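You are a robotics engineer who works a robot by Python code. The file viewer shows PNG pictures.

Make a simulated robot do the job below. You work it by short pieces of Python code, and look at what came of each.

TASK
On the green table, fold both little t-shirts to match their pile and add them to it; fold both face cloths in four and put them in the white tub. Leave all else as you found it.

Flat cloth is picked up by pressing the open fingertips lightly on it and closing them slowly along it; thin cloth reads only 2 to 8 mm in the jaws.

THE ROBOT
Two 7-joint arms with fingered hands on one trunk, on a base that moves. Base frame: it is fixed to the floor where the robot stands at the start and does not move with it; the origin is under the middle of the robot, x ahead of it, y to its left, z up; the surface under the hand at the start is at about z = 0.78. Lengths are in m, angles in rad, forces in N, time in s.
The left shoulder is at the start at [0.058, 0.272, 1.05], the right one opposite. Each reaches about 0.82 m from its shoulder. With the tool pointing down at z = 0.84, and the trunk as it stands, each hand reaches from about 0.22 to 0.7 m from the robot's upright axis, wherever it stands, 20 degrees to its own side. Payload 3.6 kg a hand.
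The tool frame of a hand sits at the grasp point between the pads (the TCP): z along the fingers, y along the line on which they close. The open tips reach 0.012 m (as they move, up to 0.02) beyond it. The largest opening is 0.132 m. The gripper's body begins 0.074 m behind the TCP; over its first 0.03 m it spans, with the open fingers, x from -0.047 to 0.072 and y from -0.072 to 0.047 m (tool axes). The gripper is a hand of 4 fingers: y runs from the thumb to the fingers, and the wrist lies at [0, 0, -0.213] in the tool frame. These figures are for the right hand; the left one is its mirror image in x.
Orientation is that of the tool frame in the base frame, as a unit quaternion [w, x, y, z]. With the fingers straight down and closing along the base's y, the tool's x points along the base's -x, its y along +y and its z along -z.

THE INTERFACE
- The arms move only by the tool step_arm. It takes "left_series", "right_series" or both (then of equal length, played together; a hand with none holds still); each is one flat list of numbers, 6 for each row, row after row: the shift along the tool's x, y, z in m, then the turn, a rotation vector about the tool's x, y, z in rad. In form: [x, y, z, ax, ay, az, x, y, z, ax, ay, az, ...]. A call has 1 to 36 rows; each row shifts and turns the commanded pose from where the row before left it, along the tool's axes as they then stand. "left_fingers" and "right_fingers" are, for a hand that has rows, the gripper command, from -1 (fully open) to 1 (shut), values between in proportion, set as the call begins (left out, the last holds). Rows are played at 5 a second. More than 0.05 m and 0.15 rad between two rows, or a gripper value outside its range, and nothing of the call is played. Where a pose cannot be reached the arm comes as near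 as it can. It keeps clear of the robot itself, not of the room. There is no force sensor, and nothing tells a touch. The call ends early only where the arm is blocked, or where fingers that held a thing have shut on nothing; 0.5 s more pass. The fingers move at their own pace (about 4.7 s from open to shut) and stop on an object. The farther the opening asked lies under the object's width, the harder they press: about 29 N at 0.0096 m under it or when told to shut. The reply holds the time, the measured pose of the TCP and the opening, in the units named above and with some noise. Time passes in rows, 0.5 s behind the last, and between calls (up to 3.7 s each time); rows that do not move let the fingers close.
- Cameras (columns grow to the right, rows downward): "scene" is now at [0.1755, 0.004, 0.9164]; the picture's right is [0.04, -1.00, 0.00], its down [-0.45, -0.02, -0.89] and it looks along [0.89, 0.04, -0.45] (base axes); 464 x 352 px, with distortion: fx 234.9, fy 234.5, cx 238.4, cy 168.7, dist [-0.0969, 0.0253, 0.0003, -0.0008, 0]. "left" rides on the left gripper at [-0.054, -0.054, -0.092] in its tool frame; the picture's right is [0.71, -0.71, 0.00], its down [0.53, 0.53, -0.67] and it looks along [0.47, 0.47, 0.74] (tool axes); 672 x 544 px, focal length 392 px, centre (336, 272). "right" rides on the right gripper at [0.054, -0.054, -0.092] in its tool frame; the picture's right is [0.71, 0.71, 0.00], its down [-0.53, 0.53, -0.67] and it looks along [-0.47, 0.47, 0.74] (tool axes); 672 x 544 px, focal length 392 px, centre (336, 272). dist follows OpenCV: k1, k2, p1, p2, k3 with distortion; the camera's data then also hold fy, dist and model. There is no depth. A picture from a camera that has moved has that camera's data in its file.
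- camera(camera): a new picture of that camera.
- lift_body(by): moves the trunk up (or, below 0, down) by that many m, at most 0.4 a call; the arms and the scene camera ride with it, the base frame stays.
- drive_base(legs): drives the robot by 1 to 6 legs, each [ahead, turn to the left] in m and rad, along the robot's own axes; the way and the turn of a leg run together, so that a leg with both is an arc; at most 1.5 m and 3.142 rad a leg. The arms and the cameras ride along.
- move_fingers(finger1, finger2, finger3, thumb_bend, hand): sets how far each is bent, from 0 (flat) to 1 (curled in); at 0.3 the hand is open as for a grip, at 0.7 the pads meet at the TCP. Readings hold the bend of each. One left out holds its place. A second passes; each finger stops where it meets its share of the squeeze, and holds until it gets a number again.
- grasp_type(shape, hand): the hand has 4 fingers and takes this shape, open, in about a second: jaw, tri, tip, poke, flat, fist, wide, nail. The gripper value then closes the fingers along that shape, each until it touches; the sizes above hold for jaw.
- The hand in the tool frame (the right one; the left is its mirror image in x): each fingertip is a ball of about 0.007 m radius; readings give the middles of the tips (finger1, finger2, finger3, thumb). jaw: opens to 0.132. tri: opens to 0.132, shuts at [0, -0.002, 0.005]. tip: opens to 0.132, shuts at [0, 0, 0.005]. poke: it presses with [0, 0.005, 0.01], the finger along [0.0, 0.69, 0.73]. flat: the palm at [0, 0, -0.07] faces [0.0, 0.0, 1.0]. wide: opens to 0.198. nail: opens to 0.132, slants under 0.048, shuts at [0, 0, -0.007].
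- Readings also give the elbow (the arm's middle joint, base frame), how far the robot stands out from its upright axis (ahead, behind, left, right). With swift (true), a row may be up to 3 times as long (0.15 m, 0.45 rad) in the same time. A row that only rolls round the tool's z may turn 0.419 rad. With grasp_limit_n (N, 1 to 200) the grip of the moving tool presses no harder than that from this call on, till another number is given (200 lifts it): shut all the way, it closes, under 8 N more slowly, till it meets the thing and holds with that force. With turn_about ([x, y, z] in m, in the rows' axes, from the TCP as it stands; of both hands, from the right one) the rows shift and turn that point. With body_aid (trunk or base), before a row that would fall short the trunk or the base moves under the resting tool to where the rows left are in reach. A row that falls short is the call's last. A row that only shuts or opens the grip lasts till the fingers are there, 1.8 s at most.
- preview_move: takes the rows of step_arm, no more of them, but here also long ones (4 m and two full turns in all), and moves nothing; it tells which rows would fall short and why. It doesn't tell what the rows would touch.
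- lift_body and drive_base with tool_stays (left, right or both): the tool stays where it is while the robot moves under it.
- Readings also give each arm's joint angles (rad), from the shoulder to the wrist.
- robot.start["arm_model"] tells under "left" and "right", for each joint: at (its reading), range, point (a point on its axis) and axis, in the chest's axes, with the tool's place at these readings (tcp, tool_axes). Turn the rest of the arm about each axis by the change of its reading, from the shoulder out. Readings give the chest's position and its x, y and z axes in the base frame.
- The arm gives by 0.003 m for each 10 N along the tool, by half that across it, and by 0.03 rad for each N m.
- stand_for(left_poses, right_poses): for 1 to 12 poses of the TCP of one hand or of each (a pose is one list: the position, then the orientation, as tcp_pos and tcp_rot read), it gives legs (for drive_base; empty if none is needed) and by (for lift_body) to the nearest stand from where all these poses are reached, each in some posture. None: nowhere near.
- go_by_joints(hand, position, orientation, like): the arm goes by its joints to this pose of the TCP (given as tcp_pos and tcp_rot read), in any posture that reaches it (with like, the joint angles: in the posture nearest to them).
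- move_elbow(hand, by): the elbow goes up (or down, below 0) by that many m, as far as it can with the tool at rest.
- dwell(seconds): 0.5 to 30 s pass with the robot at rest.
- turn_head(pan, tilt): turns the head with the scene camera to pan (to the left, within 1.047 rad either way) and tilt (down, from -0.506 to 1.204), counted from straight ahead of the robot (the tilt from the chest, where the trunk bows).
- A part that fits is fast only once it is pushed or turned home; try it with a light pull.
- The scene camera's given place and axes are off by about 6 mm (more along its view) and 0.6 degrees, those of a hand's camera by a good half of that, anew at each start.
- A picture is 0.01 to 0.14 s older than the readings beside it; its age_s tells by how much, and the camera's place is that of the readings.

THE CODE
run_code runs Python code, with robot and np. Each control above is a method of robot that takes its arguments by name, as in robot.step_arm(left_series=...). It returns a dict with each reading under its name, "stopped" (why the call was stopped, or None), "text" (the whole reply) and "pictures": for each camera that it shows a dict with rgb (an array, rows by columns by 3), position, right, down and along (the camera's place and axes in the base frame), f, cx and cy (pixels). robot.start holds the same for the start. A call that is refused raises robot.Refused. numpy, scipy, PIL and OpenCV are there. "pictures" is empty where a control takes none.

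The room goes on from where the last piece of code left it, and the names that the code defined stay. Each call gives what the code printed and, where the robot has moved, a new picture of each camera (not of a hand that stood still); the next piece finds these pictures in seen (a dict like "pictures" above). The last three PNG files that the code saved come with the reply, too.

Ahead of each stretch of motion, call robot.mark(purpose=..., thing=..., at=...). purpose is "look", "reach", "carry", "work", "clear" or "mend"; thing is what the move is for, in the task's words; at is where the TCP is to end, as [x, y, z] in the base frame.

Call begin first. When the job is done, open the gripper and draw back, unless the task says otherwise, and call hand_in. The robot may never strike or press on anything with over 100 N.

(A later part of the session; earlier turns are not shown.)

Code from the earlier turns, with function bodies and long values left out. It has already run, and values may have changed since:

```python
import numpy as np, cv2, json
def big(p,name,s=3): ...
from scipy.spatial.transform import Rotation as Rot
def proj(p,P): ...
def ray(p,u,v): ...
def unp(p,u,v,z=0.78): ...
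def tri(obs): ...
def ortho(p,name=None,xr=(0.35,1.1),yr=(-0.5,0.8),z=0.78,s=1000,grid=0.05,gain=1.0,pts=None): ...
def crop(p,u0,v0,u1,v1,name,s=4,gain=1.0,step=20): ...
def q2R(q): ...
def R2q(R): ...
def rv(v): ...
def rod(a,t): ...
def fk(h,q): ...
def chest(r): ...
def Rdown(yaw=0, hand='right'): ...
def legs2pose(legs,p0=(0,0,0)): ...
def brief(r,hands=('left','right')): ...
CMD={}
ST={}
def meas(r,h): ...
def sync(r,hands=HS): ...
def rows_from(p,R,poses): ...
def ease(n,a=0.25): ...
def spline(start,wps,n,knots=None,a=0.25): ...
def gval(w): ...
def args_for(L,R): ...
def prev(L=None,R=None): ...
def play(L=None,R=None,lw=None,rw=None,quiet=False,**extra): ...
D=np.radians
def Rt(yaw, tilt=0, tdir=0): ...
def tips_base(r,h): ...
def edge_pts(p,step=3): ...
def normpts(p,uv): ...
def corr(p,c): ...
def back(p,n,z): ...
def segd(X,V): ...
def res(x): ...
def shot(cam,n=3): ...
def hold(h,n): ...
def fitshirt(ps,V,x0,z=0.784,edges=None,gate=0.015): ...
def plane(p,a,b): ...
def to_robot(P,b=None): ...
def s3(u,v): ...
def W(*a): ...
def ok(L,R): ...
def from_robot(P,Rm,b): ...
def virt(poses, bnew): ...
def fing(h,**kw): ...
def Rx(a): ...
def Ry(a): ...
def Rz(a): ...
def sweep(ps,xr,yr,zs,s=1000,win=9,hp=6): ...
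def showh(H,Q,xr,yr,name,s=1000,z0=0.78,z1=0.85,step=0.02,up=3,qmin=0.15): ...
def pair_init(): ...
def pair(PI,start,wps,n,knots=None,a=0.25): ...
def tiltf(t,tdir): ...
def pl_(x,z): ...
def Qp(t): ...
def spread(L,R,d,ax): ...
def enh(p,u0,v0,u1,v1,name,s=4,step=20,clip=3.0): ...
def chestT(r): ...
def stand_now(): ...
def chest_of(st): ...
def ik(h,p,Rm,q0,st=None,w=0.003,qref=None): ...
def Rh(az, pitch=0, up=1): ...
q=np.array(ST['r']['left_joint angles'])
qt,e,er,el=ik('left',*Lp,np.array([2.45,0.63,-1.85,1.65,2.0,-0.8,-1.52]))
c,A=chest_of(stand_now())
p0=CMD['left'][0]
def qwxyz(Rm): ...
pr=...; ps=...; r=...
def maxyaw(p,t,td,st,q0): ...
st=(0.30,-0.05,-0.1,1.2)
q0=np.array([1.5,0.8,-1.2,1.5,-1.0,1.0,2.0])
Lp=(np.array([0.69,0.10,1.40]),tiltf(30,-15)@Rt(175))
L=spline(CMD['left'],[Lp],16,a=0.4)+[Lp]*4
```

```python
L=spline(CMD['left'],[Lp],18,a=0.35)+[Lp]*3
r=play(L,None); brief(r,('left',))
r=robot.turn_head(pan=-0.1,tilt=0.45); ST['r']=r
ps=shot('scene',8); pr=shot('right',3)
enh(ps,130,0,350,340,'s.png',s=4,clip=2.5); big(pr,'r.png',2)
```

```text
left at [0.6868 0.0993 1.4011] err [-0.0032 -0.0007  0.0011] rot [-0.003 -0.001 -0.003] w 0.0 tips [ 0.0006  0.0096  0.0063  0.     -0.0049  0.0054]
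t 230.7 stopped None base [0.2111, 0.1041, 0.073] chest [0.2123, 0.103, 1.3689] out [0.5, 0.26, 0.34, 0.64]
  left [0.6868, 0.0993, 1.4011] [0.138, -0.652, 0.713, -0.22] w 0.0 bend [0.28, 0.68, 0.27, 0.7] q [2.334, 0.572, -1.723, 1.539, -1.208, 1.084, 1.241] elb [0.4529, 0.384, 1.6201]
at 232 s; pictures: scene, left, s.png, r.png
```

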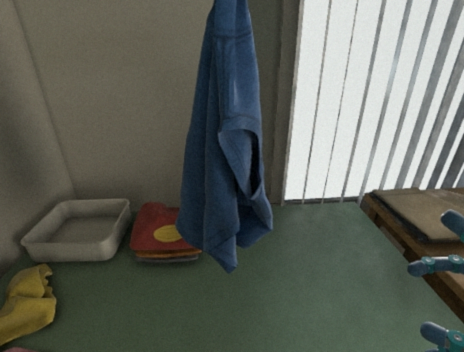

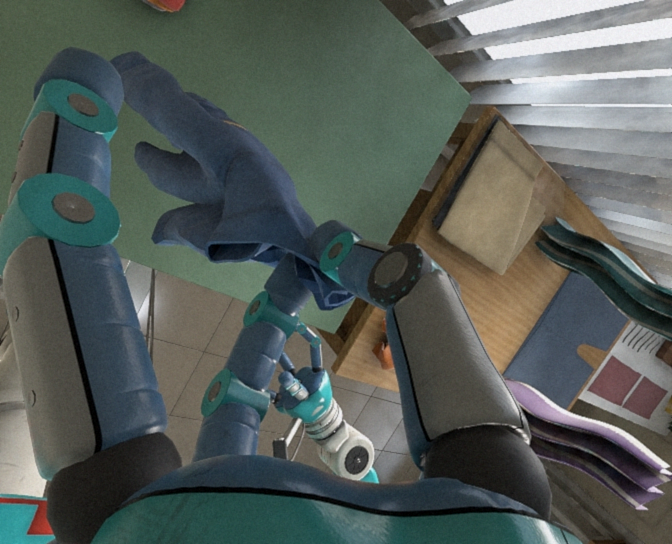

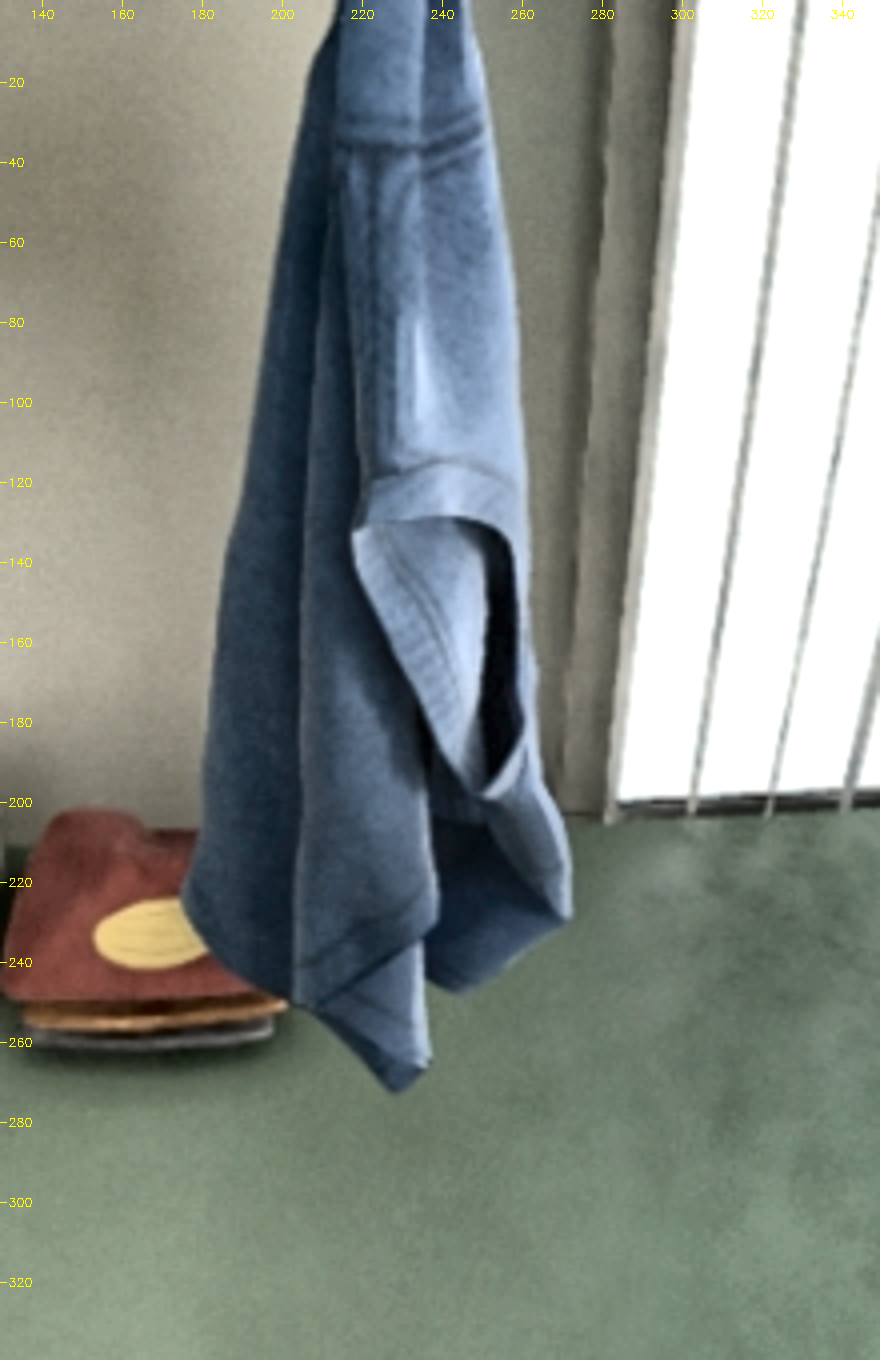

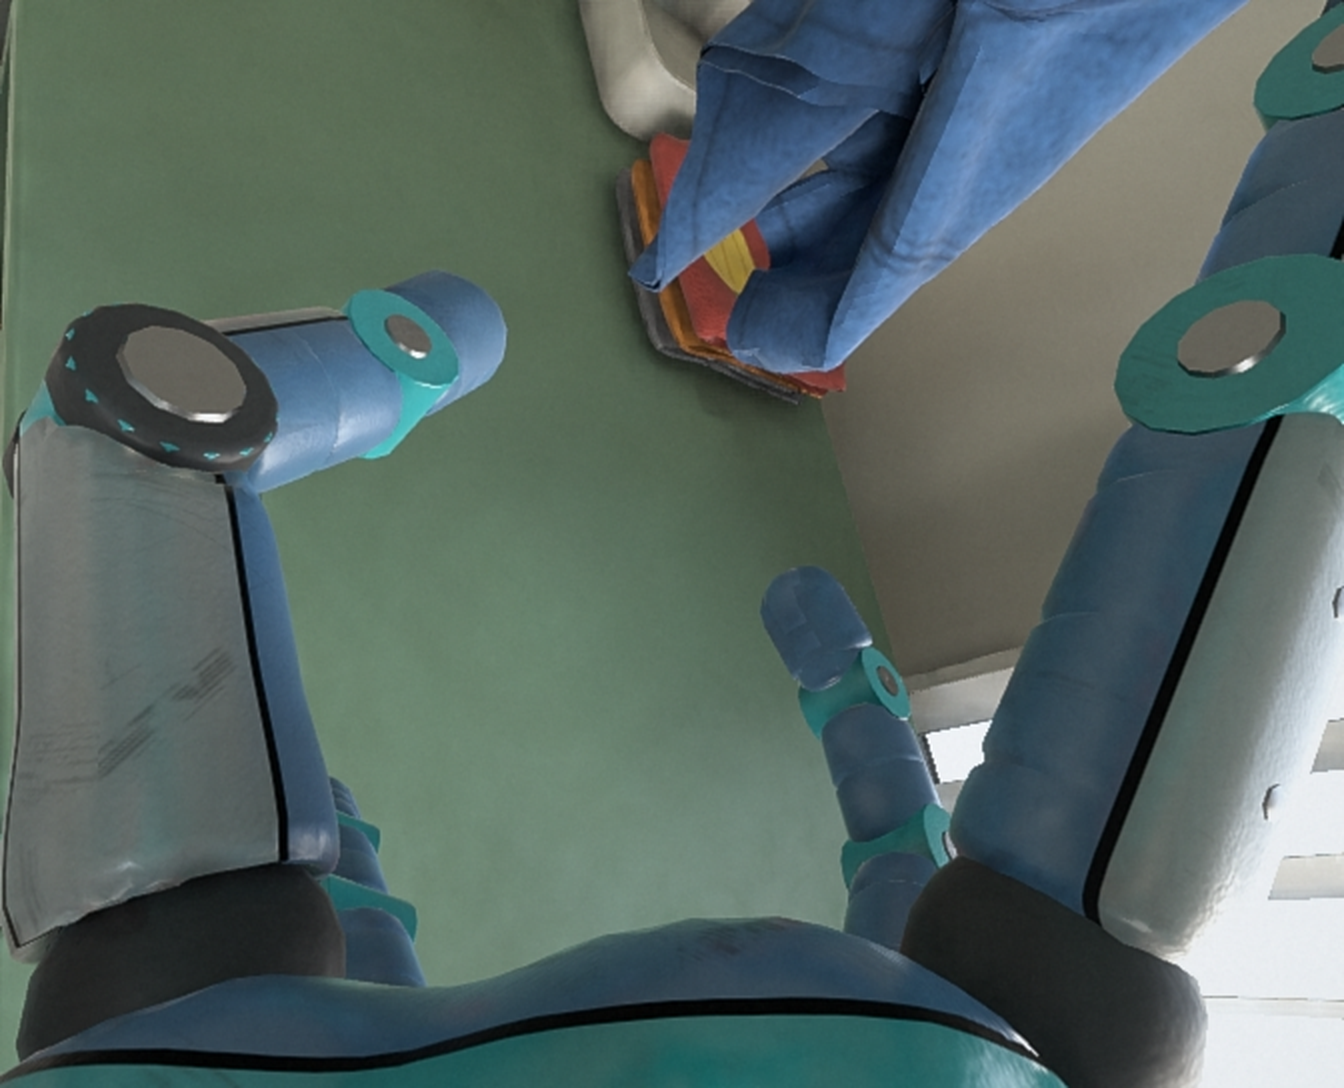

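```python
ps=shot('scene',10); pr=shot('right',4); pl=shot('left',3)
enh(ps,170,180,290,290,'s.png',s=8,clip=2.0,step=10); enh(pr,290,0,510,200,'r.png',s=5,clip=2.0)
enh(pl,90,30,360,320,'l.png',s=4,clip=2.0)
```

```text
at 232 s; pictures: s.png, r.png, l.png
```

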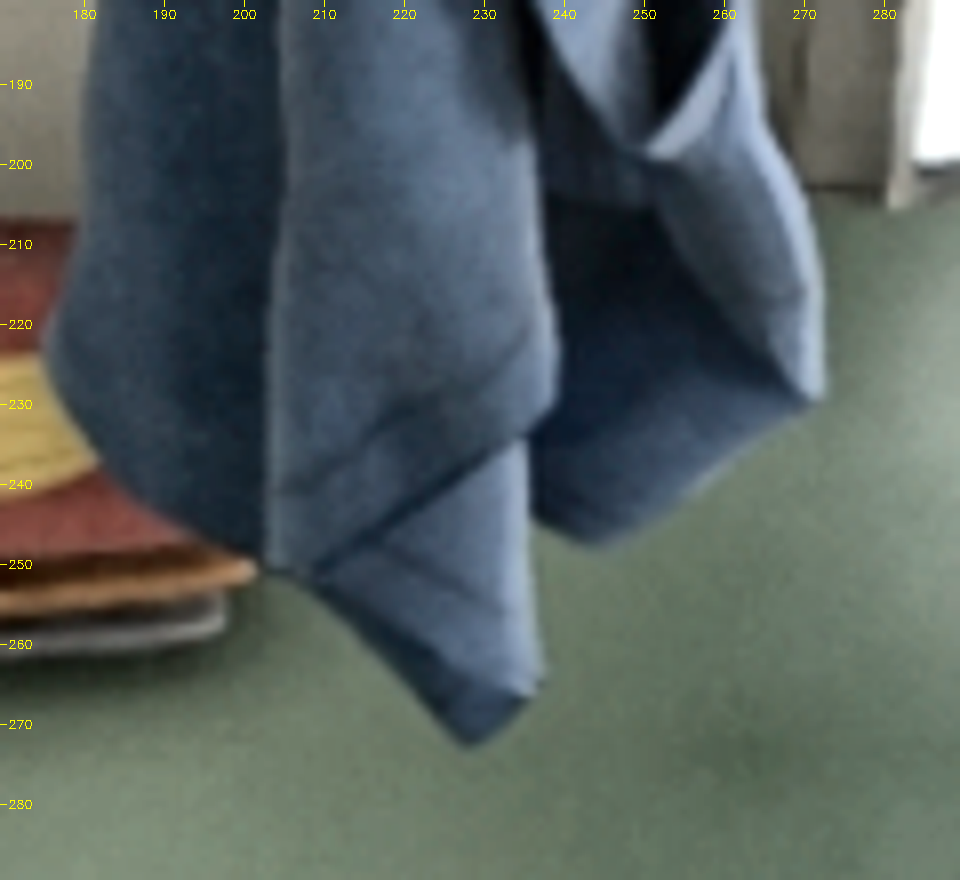

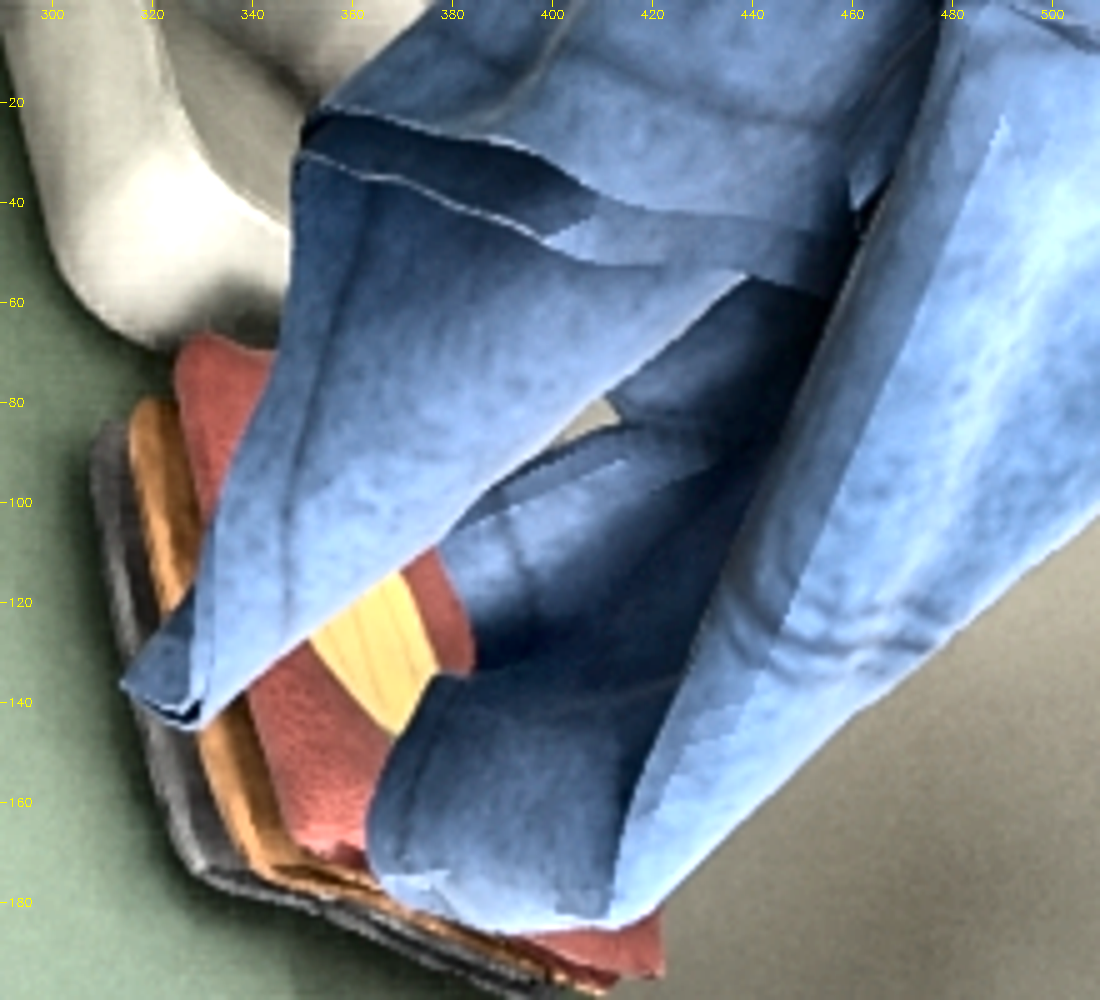

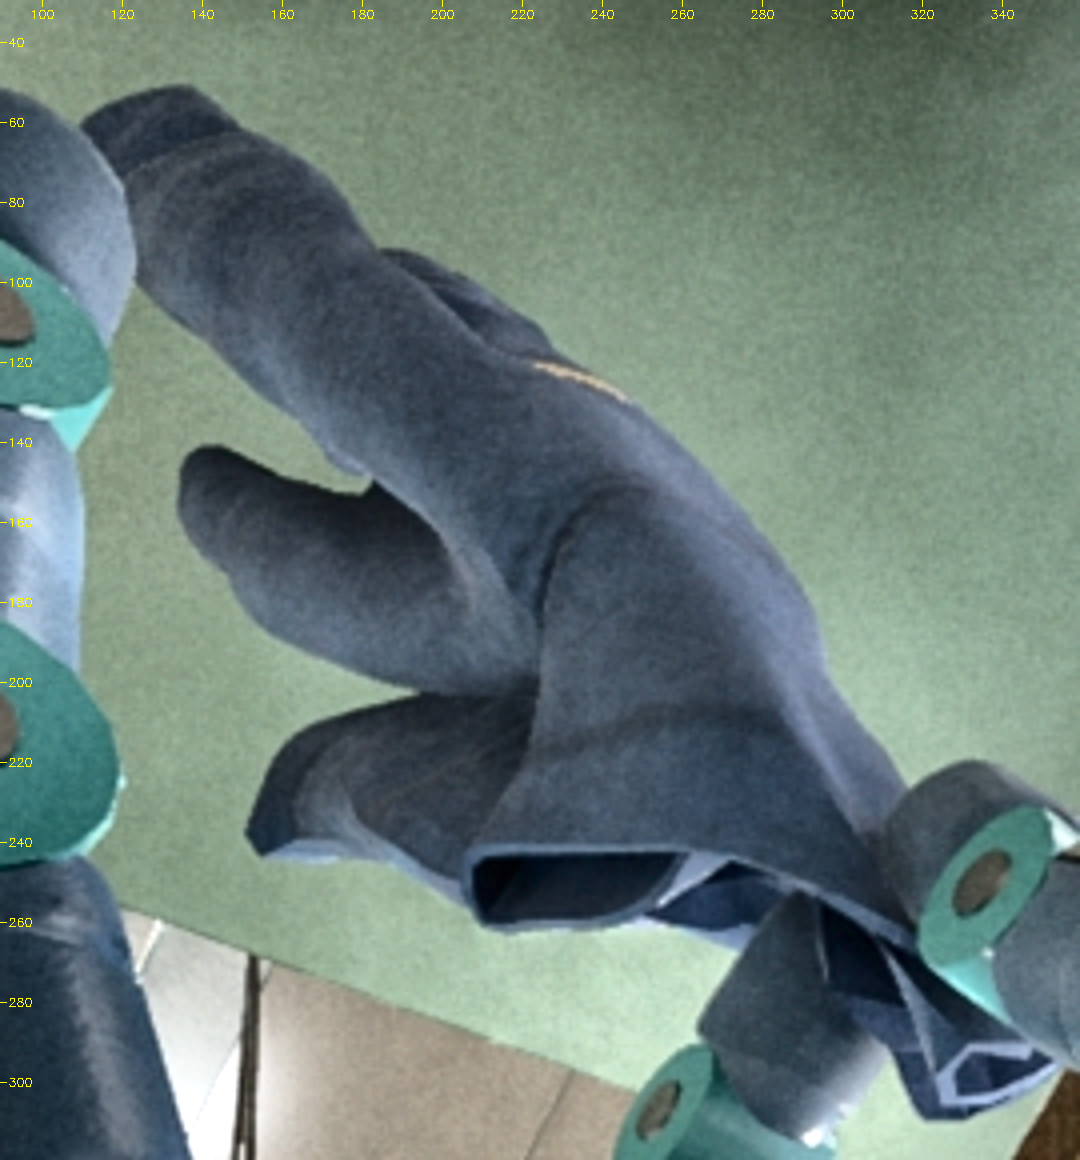

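```python
for n,a,b in [('C',(237,264),(329,144)),('C2',(228,272),(314,137)),('A',(208,252),(351,25)),('A2',(203,250),(349,35)),('A3',(212,247),(349,35)),('B',(238,230),(455,59)),('T',(271,229),(410,185)),('cuffb',(244,248),(363,168)),('K',(252,205),(461,42)),('edge',(235,236),(400,84)),('edge2',(235,250),(378,108))]:
    X,e=tri([(ps,*a),(pr,*b)]); print(n,X.round(3),e,proj(pl,X).round(0))
def epi(pa,uv,pb,ts):
    d=ray(pa,*uv)
    for t in ts:
        X=pa['position']+d*t; print(X.round(3),proj(pb,X).round(1))
epi(pr,(349,35),ps,np.arange(0.34,0.46,0.02)); print(); epi(pr,(400,84),ps,np.arange(0.32,0.44,0.02)); print(); epi(pr,(345,75),ps,np.arange(0.34,0.46,0.02))
```

```text
C [0.683 0.091 0.935] [array([-0. ,  0.2]), array([0.3, 0. ])] [192. 149.]
C2 [0.678 0.107 0.92 ] [array([ 0.1, -0.3]), array([-0.6, -0. ])] [178. 143.]
A [0.642 0.136 1.012] [array([ 0.3, -1.2]), array([-2.4, -0.1])] [143. 164.]
A2 [0.655 0.146 1.001] [array([ 0.1, -0.4]), array([-0.8, -0. ])] [140. 148.]
A3 [0.647 0.131 1.01 ] [array([-0.4,  1.9]), array([3.7, 0.1])] [149. 161.]
B [0.667 0.083 1.054] [array([  5.4, -12.3]), array([-28.1,  -3.6])] [203. 176.]
T [0.717 0.027 0.987] [array([ 0. , -0.1]), array([-0.2,  0. ])] [256. 158.]
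cuffb [0.721 0.075 0.938] [array([ 0.2, -0.7]), array([-1.4, -0.1])] [218. 130.]
K [0.665 0.071 1.078] [array([ 0. , -0.1]), array([-0.3,  0. ])] [216. 188.]
edge [0.677 0.093 1.017] [array([ 1.1, -3.8]), array([-8. , -0.5])] [195. 159.]
edge2 [0.678 0.092 0.988] [array([ 1.6, -5.5]), array([-10.8,  -1.1])] [194. 156.]
[0.631 0.113 1.016] [223.1 253.4]
[0.643 0.128 1.009] [213.4 251.4]
[0.654 0.143 1.002] [204.4 249.4]
[0.665 0.158 0.995] [196.1 247.6]
[0.676 0.173 0.988] [188.3 245.9]
[0.688 0.188 0.981] [181.  244.2]

[0.658 0.069 1.032] [252.2 232.4]
[0.672 0.082 1.026] [243.1 229.9]
[0.685 0.095 1.019] [234.6 227.6]
[0.699 0.108 1.012] [226.8 225.5]
[0.712 0.122 1.006] [219.5 223.4]
[0.726 0.135 0.999] [212.7 221.5]

[0.641 0.096 0.998] [234.7 256.9]
[0.653 0.11  0.99 ] [225.7 255.1]
[0.665 0.124 0.982] [217.4 253.3]
[0.676 0.138 0.974] [209.6 251.7]
[0.688 0.152 0.966] [202.4 250.1]
[0.7   0.166 0.958] [195.7 248.6]
at 232 s; pictures: none, as the robot has not moved
```

```python
def roll(Rm,deg): return Rm@rod(np.array([0,0,1.]),D(deg))
Rg=roll(Rh(82,10),-28)
print(Rg.round(2))
G=np.array([0.681,0.106,0.960])
P1=G-0.055*Rg[:,2]
R=spline(CMD['right'],[(P1,Rg)],12)
R2=R+spline(R[-1],[(G,Rg)],6)
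o=prev(None,R2)
if 'every row' in o['text']:
    robot.mark(purpose='reach',thing='blue t-shirt (hem corner)',at=G.tolist())
    r=play(None,R,rw=0.045); brief(r,('right',))
    ps=shot('scene',6); pr=shot('right',3)
    enh(ps,170,160,330,320,'s.png',s=6,clip=2.0,step=10); big(pr,'r.png',2)
    print(proj(pr,G),proj(pr,np.array([0.683,0.091,0.935])),proj(ps,G),[proj(ps,t).round(0) for t in tips_base(r,'right')])
```

```text
[[-0.44  0.89  0.14]
 [ 0.22 -0.04  0.98]
 [ 0.87  0.46 -0.17]]
right_series 18 max step 0.026 0.074
every row is in reach
right fingertips at the last pose, as now bent (base frame): [[0.635, 0.117, 1.046], [0.713, 0.109, 0.977], [0.722, 0.075, 0.878], [0.648, 0.112, 0.942]]
right at [0.672 0.052 0.97 ] err [-0.0015 -0.0004  0.0004] rot [-0.003 -0.004  0.001] w 0.0445 tips [-0.0007  0.0286  0.0051 -0.001  -0.0284  0.0049]
t 234.8 stopped None base [0.2111, 0.1041, 0.073] chest [0.2127, 0.1029, 1.3688] out [0.5, 0.26, 0.34, 0.48]
  right [0.672, 0.052, 0.97] [-0.29, 0.438, 0.629, 0.572] w 0.0445 bend [0.05, 0.57, 0.05, 0.57] q [0.401, 0.483, -0.707, 1.201, 2.267, -0.841, -0.75] elb [0.4081, -0.2851, 1.118]
[325.5573 175.6895] [264.5979 213.6885] [228.4249 255.1019] [array([259., 234.]), array([257., 238.]), array([270., 267.]), array([258., 272.])]
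at 236 s; pictures: scene, right, s.png, r.png
```

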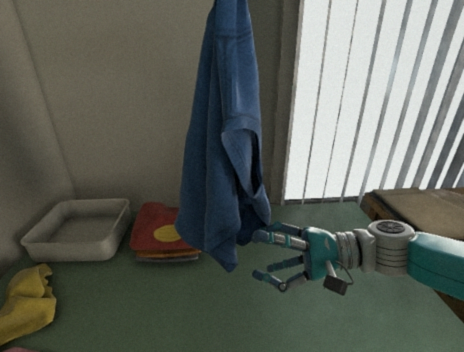

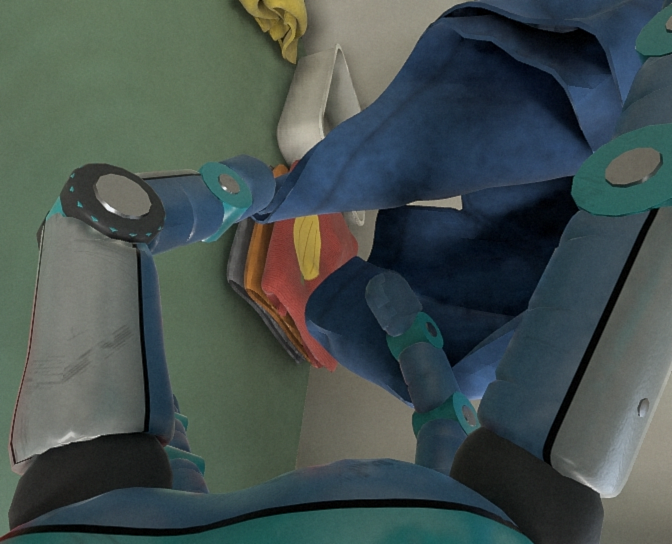

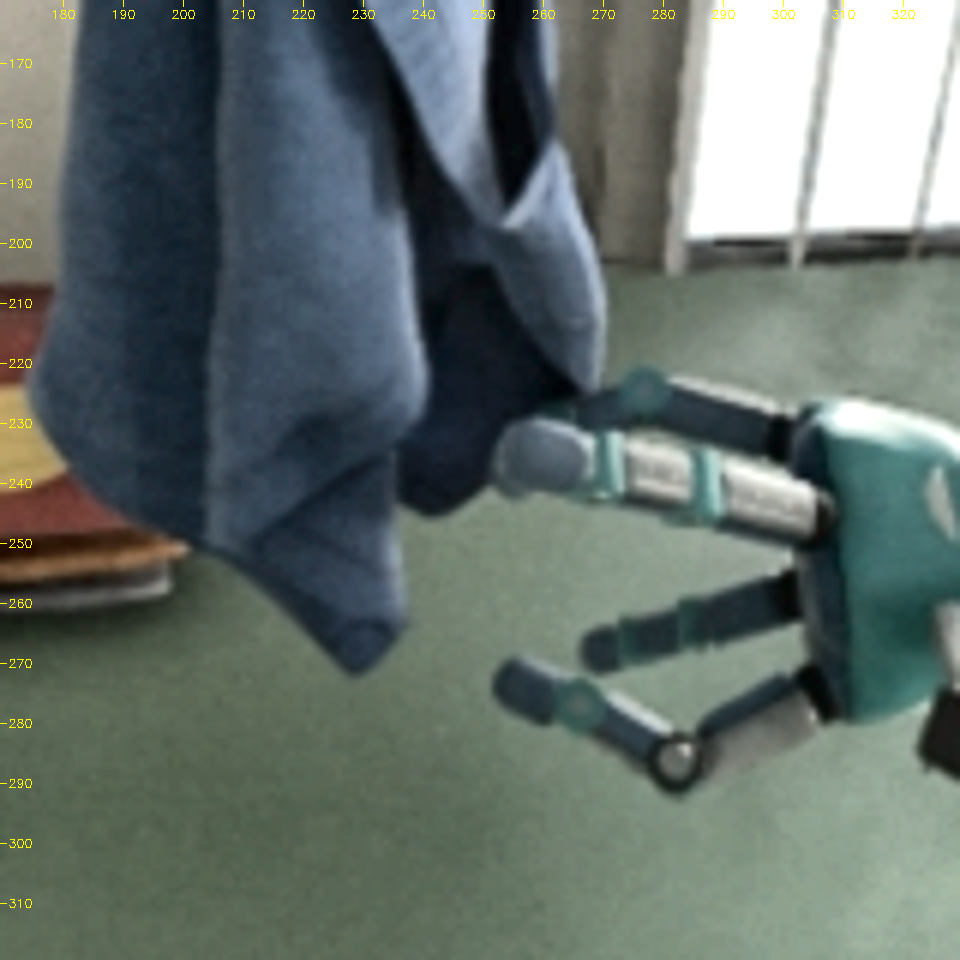

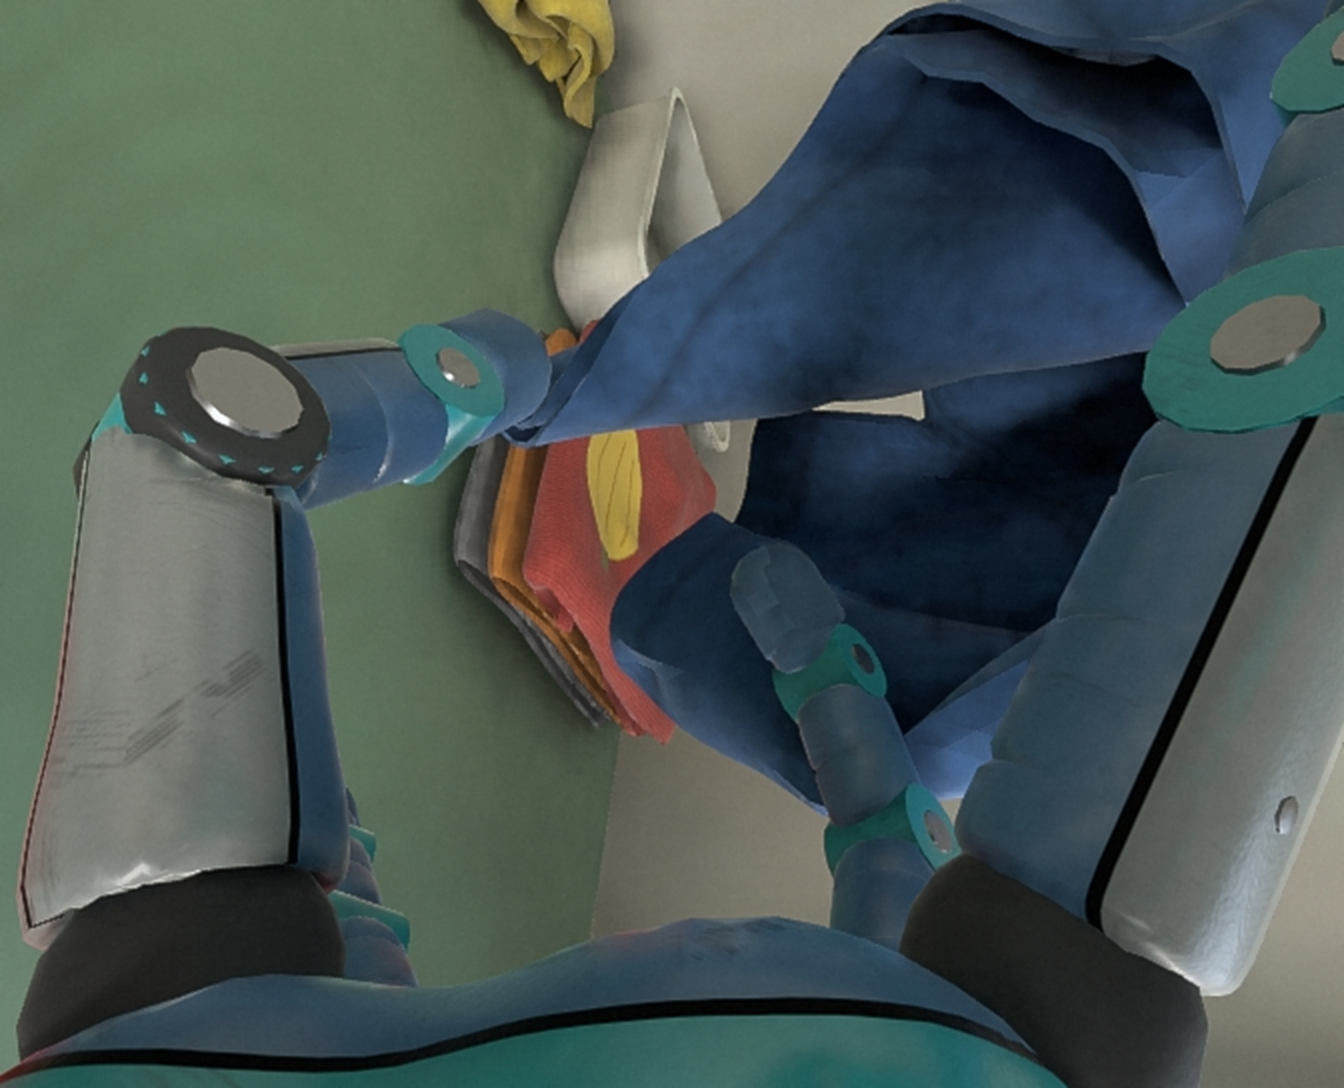

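```python
G=np.array([0.682,0.106,0.954])
R=spline(CMD['right'],[(G,Rg)],6)
r=play(None,R)
r=play(None,hold('right',8),rw=0.0)
ps=shot('scene',6); pr=shot('right',3)
enh(ps,170,160,330,320,'s.png',s=6,clip=2.0,step=10); big(pr,'r.png',2); brief(r)
```

```text
right at [0.6809 0.106  0.9543] err [-0.0011  0.      0.0003] rot [-0.003 -0.004  0.001] w 0.0445 tips [-0.0007  0.0286  0.0051 -0.001  -0.0284  0.0049]
right at [0.681  0.1056 0.9546] err [-0.001  -0.0004  0.0006] rot [-0.003 -0.004  0.001] w 0.0 tips [-0.0002  0.0098  0.009   0.0002 -0.0004  0.0053]
t 241.8 stopped None base [0.2111, 0.1041, 0.073] chest [0.2126, 0.103, 1.3688] out [0.51, 0.26, 0.34, 0.43]
  left [0.6872, 0.0993, 1.401] [0.138, -0.652, 0.713, -0.22] w 0.0 bend [0.28, 0.68, 0.27, 0.7] q [2.334, 0.574, -1.723, 1.539, -1.208, 1.084, 1.239] elb [0.4529, 0.384, 1.6201]
  right [0.681, 0.1056, 0.9546] [-0.29, 0.438, 0.629, 0.572] w 0.0 bend [0.26, 0.66, 0.26, 0.7] q [0.464, 0.333, -0.719, 1.044, 2.231, -0.82, -0.789] elb [0.424, -0.2369, 1.1121]
at 246 s; pictures: scene, right, s.png, r.png
```

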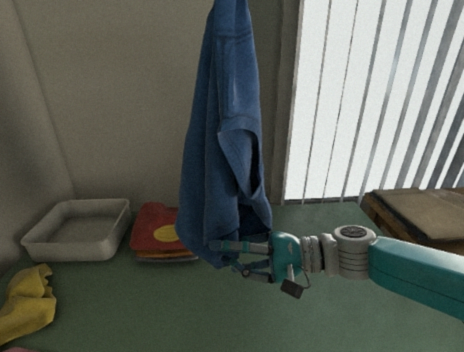

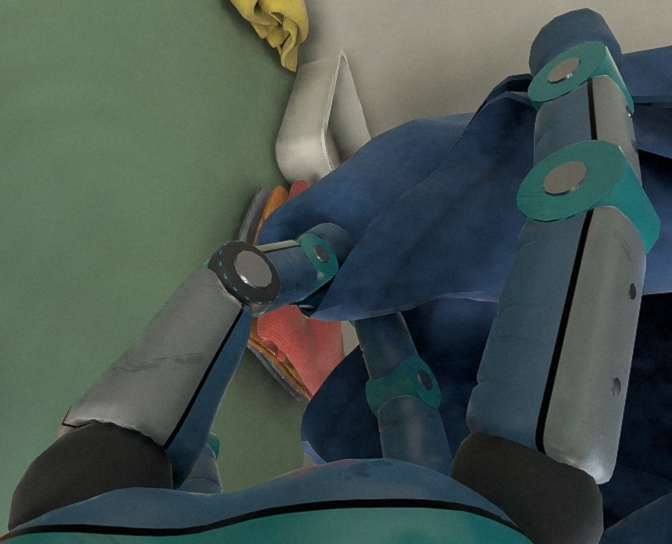

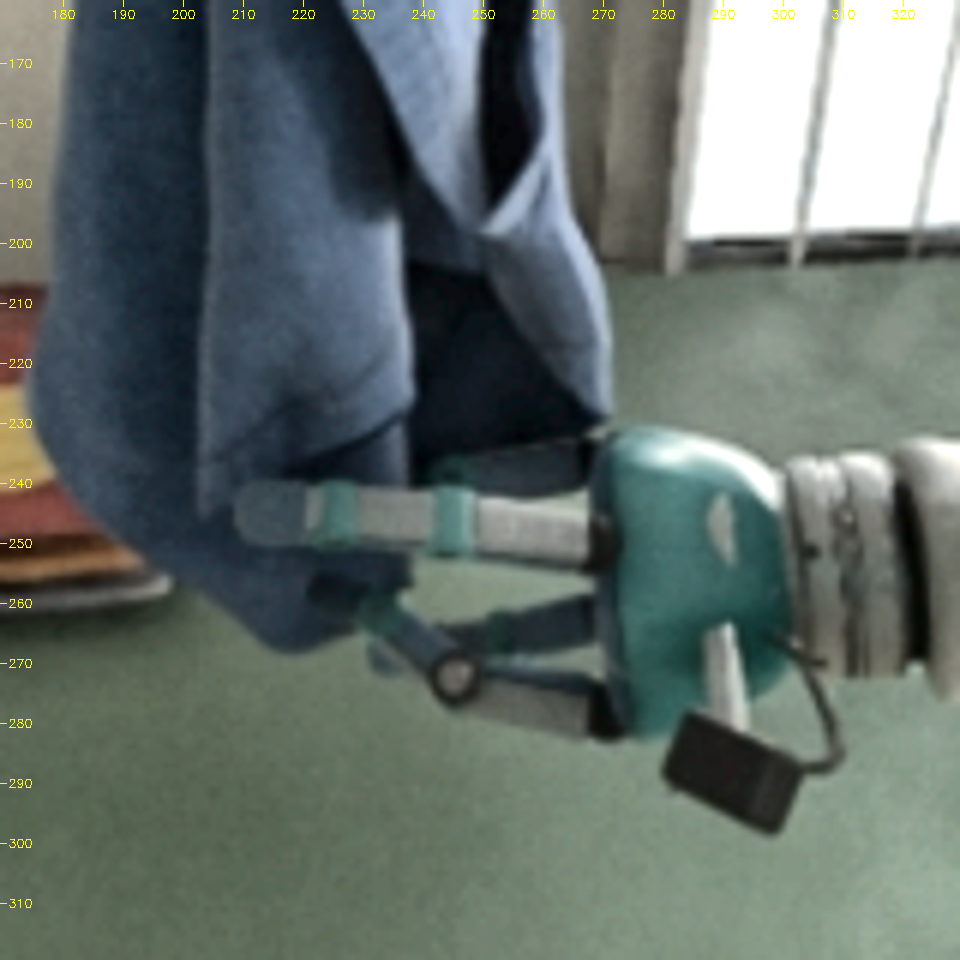

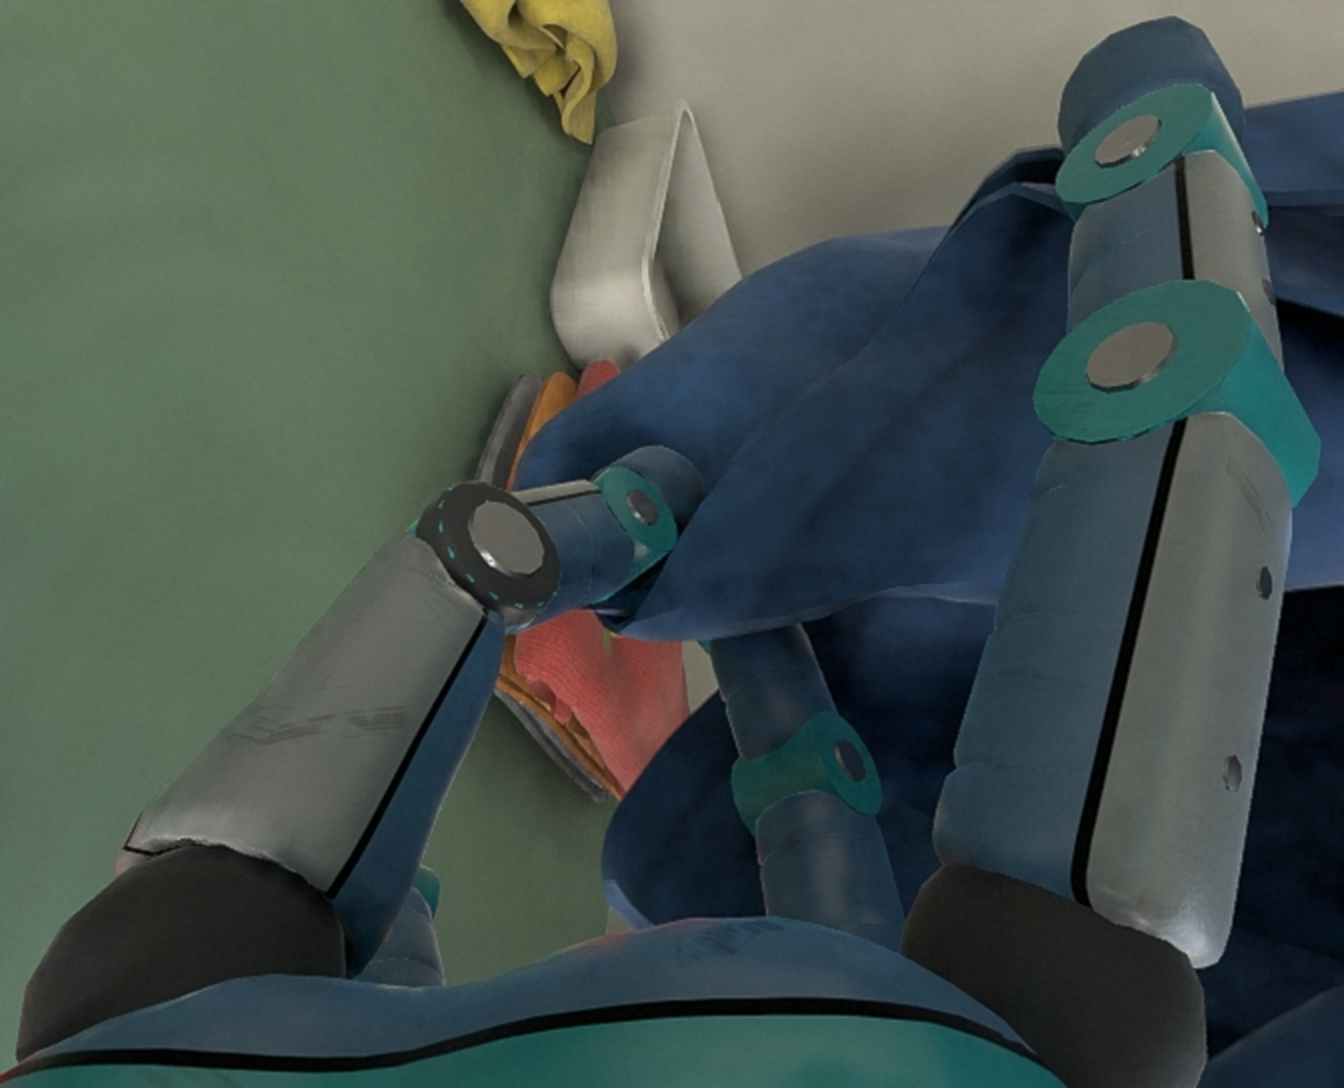

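```python
kn=[0,0.35,0.7,1]
R=spline(CMD['right'],[((0.68,-0.11,1.08),Rt(5,55,85)),((0.71,-0.10,1.30),Rt(45,35,50)),((0.71,0.0,1.41),Rt(80,45,15))],32,knots=kn)
L=spline(CMD['left'],[((0.66,0.22,1.30),Rt(178,35,-40)),((0.63,0.26,1.13),Rt(185,48,-55)),((0.63,0.21,1.06),Rt(190,58,-60))],32,knots=kn)
print(np.round([np.linalg.norm(a[0]-b[0]) for a,b in zip(L,R)],3))
o=prev(L,R)
```

```text
[0.445 0.442 0.437 0.431 0.424 0.418 0.414 0.412 0.412 0.411 0.409 0.402 0.389 0.376 0.365 0.36  0.361 0.369 0.382 0.396 0.408 0.417 0.422 0.424 0.423 0.422
 0.421 0.419 0.418 0.417 0.416 0.416]
left_series 32 max step 0.0244 0.04
right_series 32 max step 0.0326 0.121
every row is in reach
left fingertips at the last pose, as now bent (base frame): [[0.634, 0.252, 0.998], [0.622, 0.202, 1.054], [0.626, 0.162, 1.119], [0.635, 0.207, 1.058]]
right fingertips at the last pose, as now bent (base frame): [[0.655, 0.019, 1.359], [0.714, 0.011, 1.407], [0.764, -0.017, 1.456], [0.71, 0.003, 1.408]]
at 251 s; pictures: scene
```

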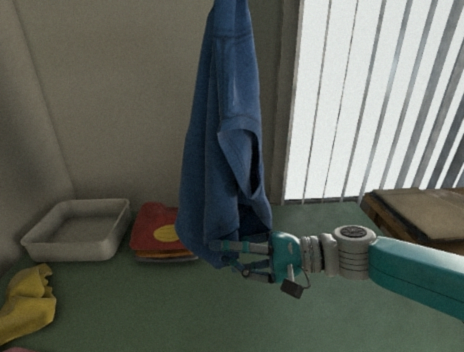

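```python
robot.mark(purpose='work',thing='blue t-shirt (hang it from the hem corner)',at=[0.71,0.0,1.41])
r=play(L,R); brief(r)
ps=shot('scene',6); pl=shot('left',3); pr=shot('right',2)
enh(ps,100,0,400,340,'s.png',s=4,clip=2.0)
```

```text
left at [0.6288 0.2098 1.0608] err [-0.0012 -0.0002  0.0008] rot [ 0.001 -0.007  0.003] w 0.0 tips [ 0.0006  0.0096  0.0063 -0.0001 -0.0048  0.0065]
right at [0.7076 0.     1.4105] err [-0.0024  0.      0.0005] rot [-0.001 -0.005  0.002] w 0.0 tips [-0.0005  0.0104  0.0089  0.0004  0.0023  0.0033]
t 258.8 stopped None base [0.2111, 0.1041, 0.073] chest [0.2127, 0.1028, 1.3689] out [0.55, 0.26, 0.56, 0.51]
  left [0.6288, 0.2098, 1.0608] [0.163, 0.669, -0.562, 0.458] w 0.0 bend [0.28, 0.68, 0.27, 0.7] q [0.826, 0.963, -1.316, 2.016, -2.485, 0.328, 1.662] elb [0.41, 0.612, 1.261]
  right [0.7076, 0.0, 1.4105] [0.362, 0.079, 0.92, 0.131] w 0.0 bend [0.27, 0.66, 0.28, 0.7] q [1.693, 1.018, -1.011, 2.054, 1.267, -1.524, 0.089] elb [0.5279, -0.317, 1.4912]
at 264 s; pictures: scene, right, left, s.png
```

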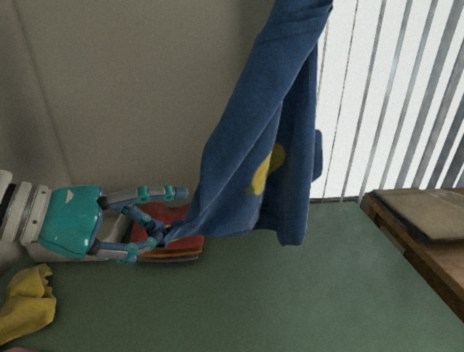

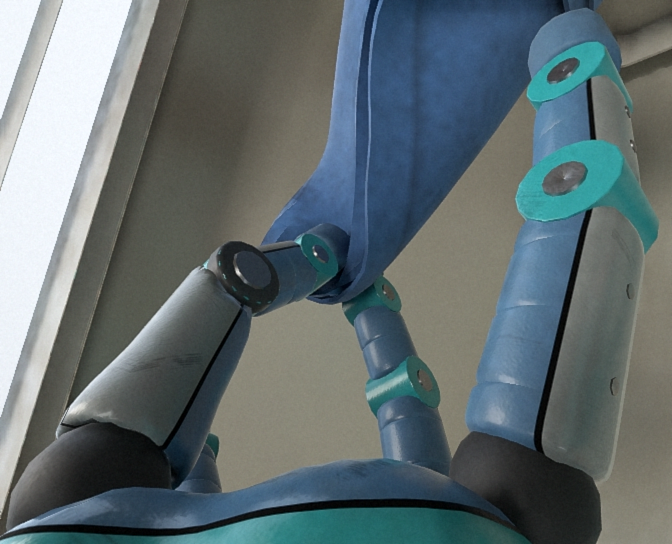

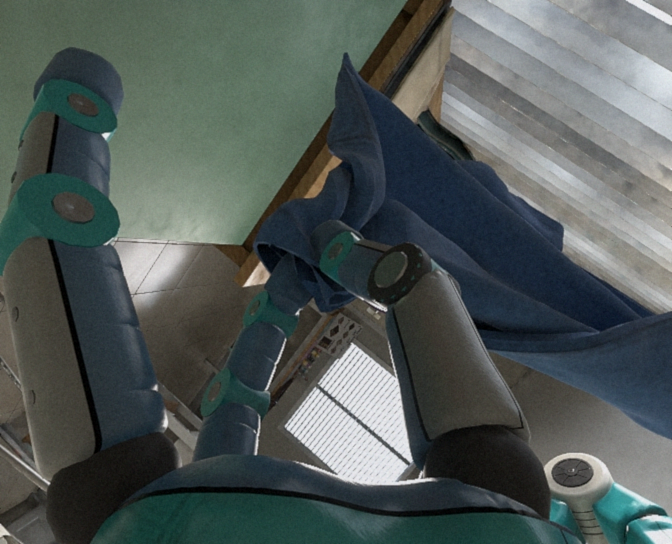

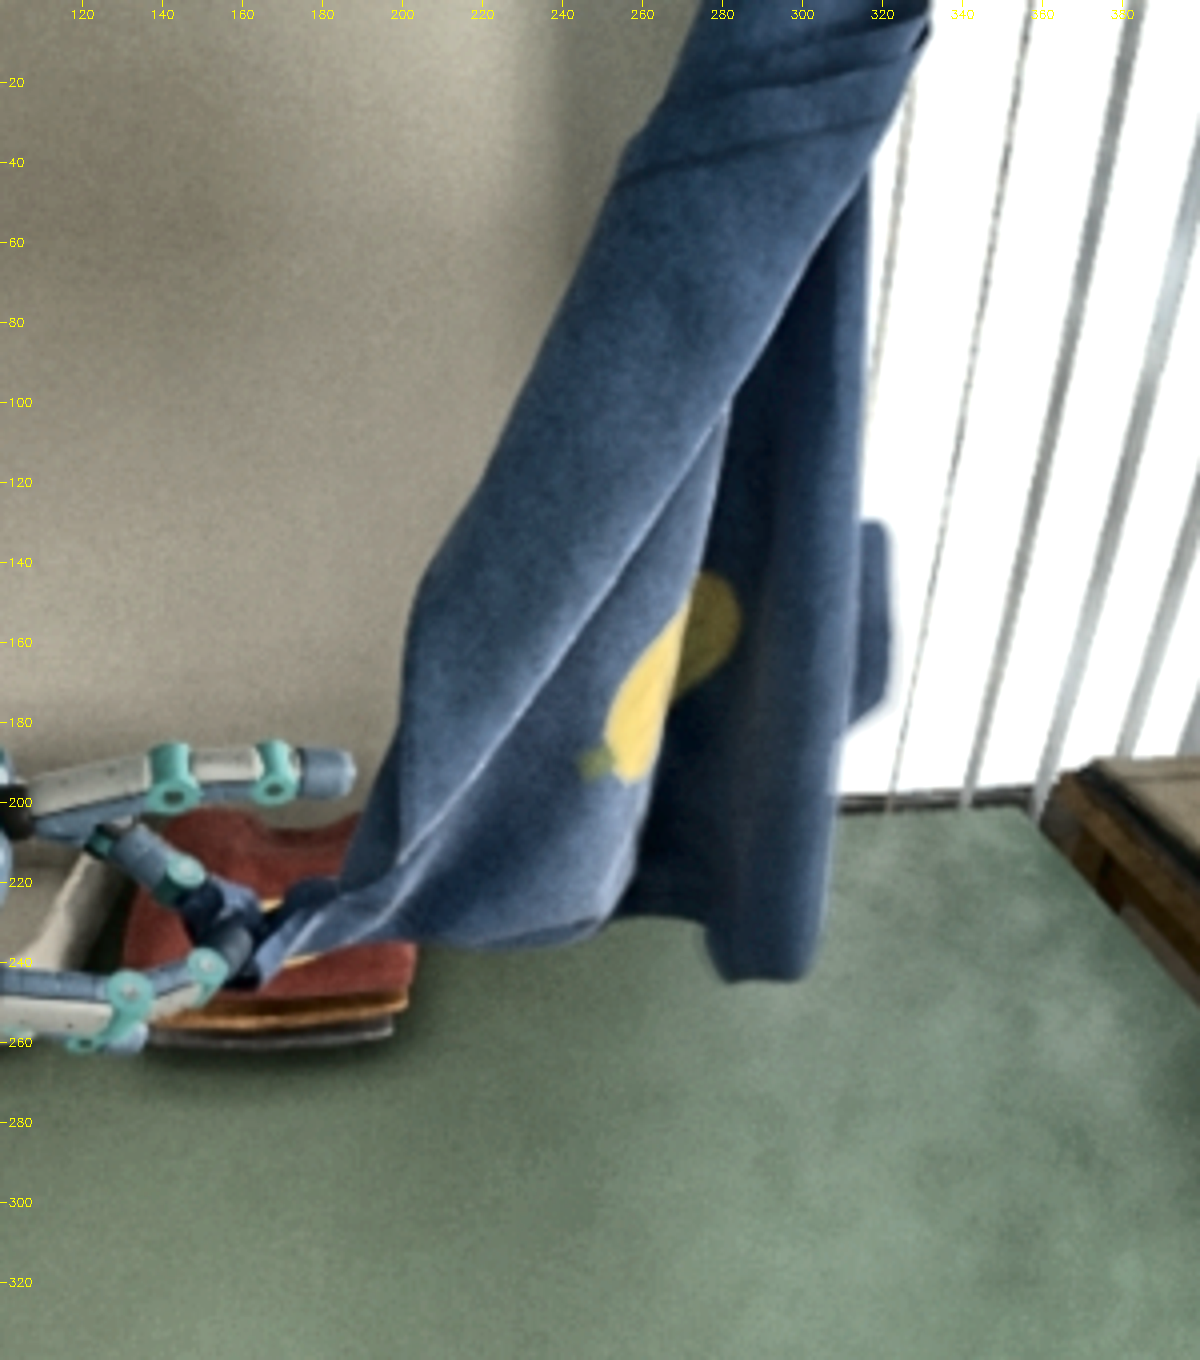

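```python
Rp=(np.array([0.69,0.02,1.41]),Rt(215,35,20))
R=hold('right',5)+spline(CMD['right'],[Rp],28,a=0.35)+[Rp]*3
L=hold('left',36)
o=prev(None,R)
if 'every row' in o['text']:
    robot.mark(purpose='work',thing='blue t-shirt (turn the sleeve to the left hand)',at=Rp[0].tolist())
    r=play(L,R,lw=0.05); brief(r)
    ps=shot('scene',6); pl=shot('left',3)
    enh(ps,100,0,400,340,'s.png',s=4,clip=2.0)
```

```text
right_series 36 max step 0.0016 0.129
every row is in reach
right fingertips at the last pose, as now bent (base frame): [[0.729, -0.042, 1.418], [0.685, 0.017, 1.397], [0.649, 0.084, 1.396], [0.688, 0.02, 1.406]]
left at [0.6287 0.2101 1.0608] err [-0.0013  0.0001  0.0008] rot [-0.001 -0.006  0.002] w 0.051 tips [ 0.0005  0.0319  0.0043  0.0002 -0.0327  0.0043]
right at [0.6877 0.0201 1.4106] err [-0.0023  0.0001  0.0006] rot [-0.003 -0.007  0.001] w 0.0 tips [-0.0005  0.0104  0.0089 -0.0003  0.003   0.0035]
t 277.1 stopped None base [0.2111, 0.1041, 0.073] chest [0.2126, 0.103, 1.3689] out [0.52, 0.26, 0.56, 0.48]
  left [0.6287, 0.2101, 1.0608] [0.164, 0.669, -0.562, 0.458] w 0.051 bend [0.06, 0.55, 0.05, 0.54] q [0.826, 0.965, -1.316, 2.016, -2.485, 0.328, 1.663] elb [0.41, 0.612, 1.261]
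  right [0.6877, 0.0201, 1.4106] [-0.222, 0.846, -0.439, 0.207] w 0.0 bend [0.27, 0.65, 0.28, 0.7] q [1.824, 0.99, -1.112, 1.948, 1.51, -1.489, -2.283] elb [0.5249, -0.2999, 1.5199]
at 277 s; pictures: scene, right, left, s.png
```

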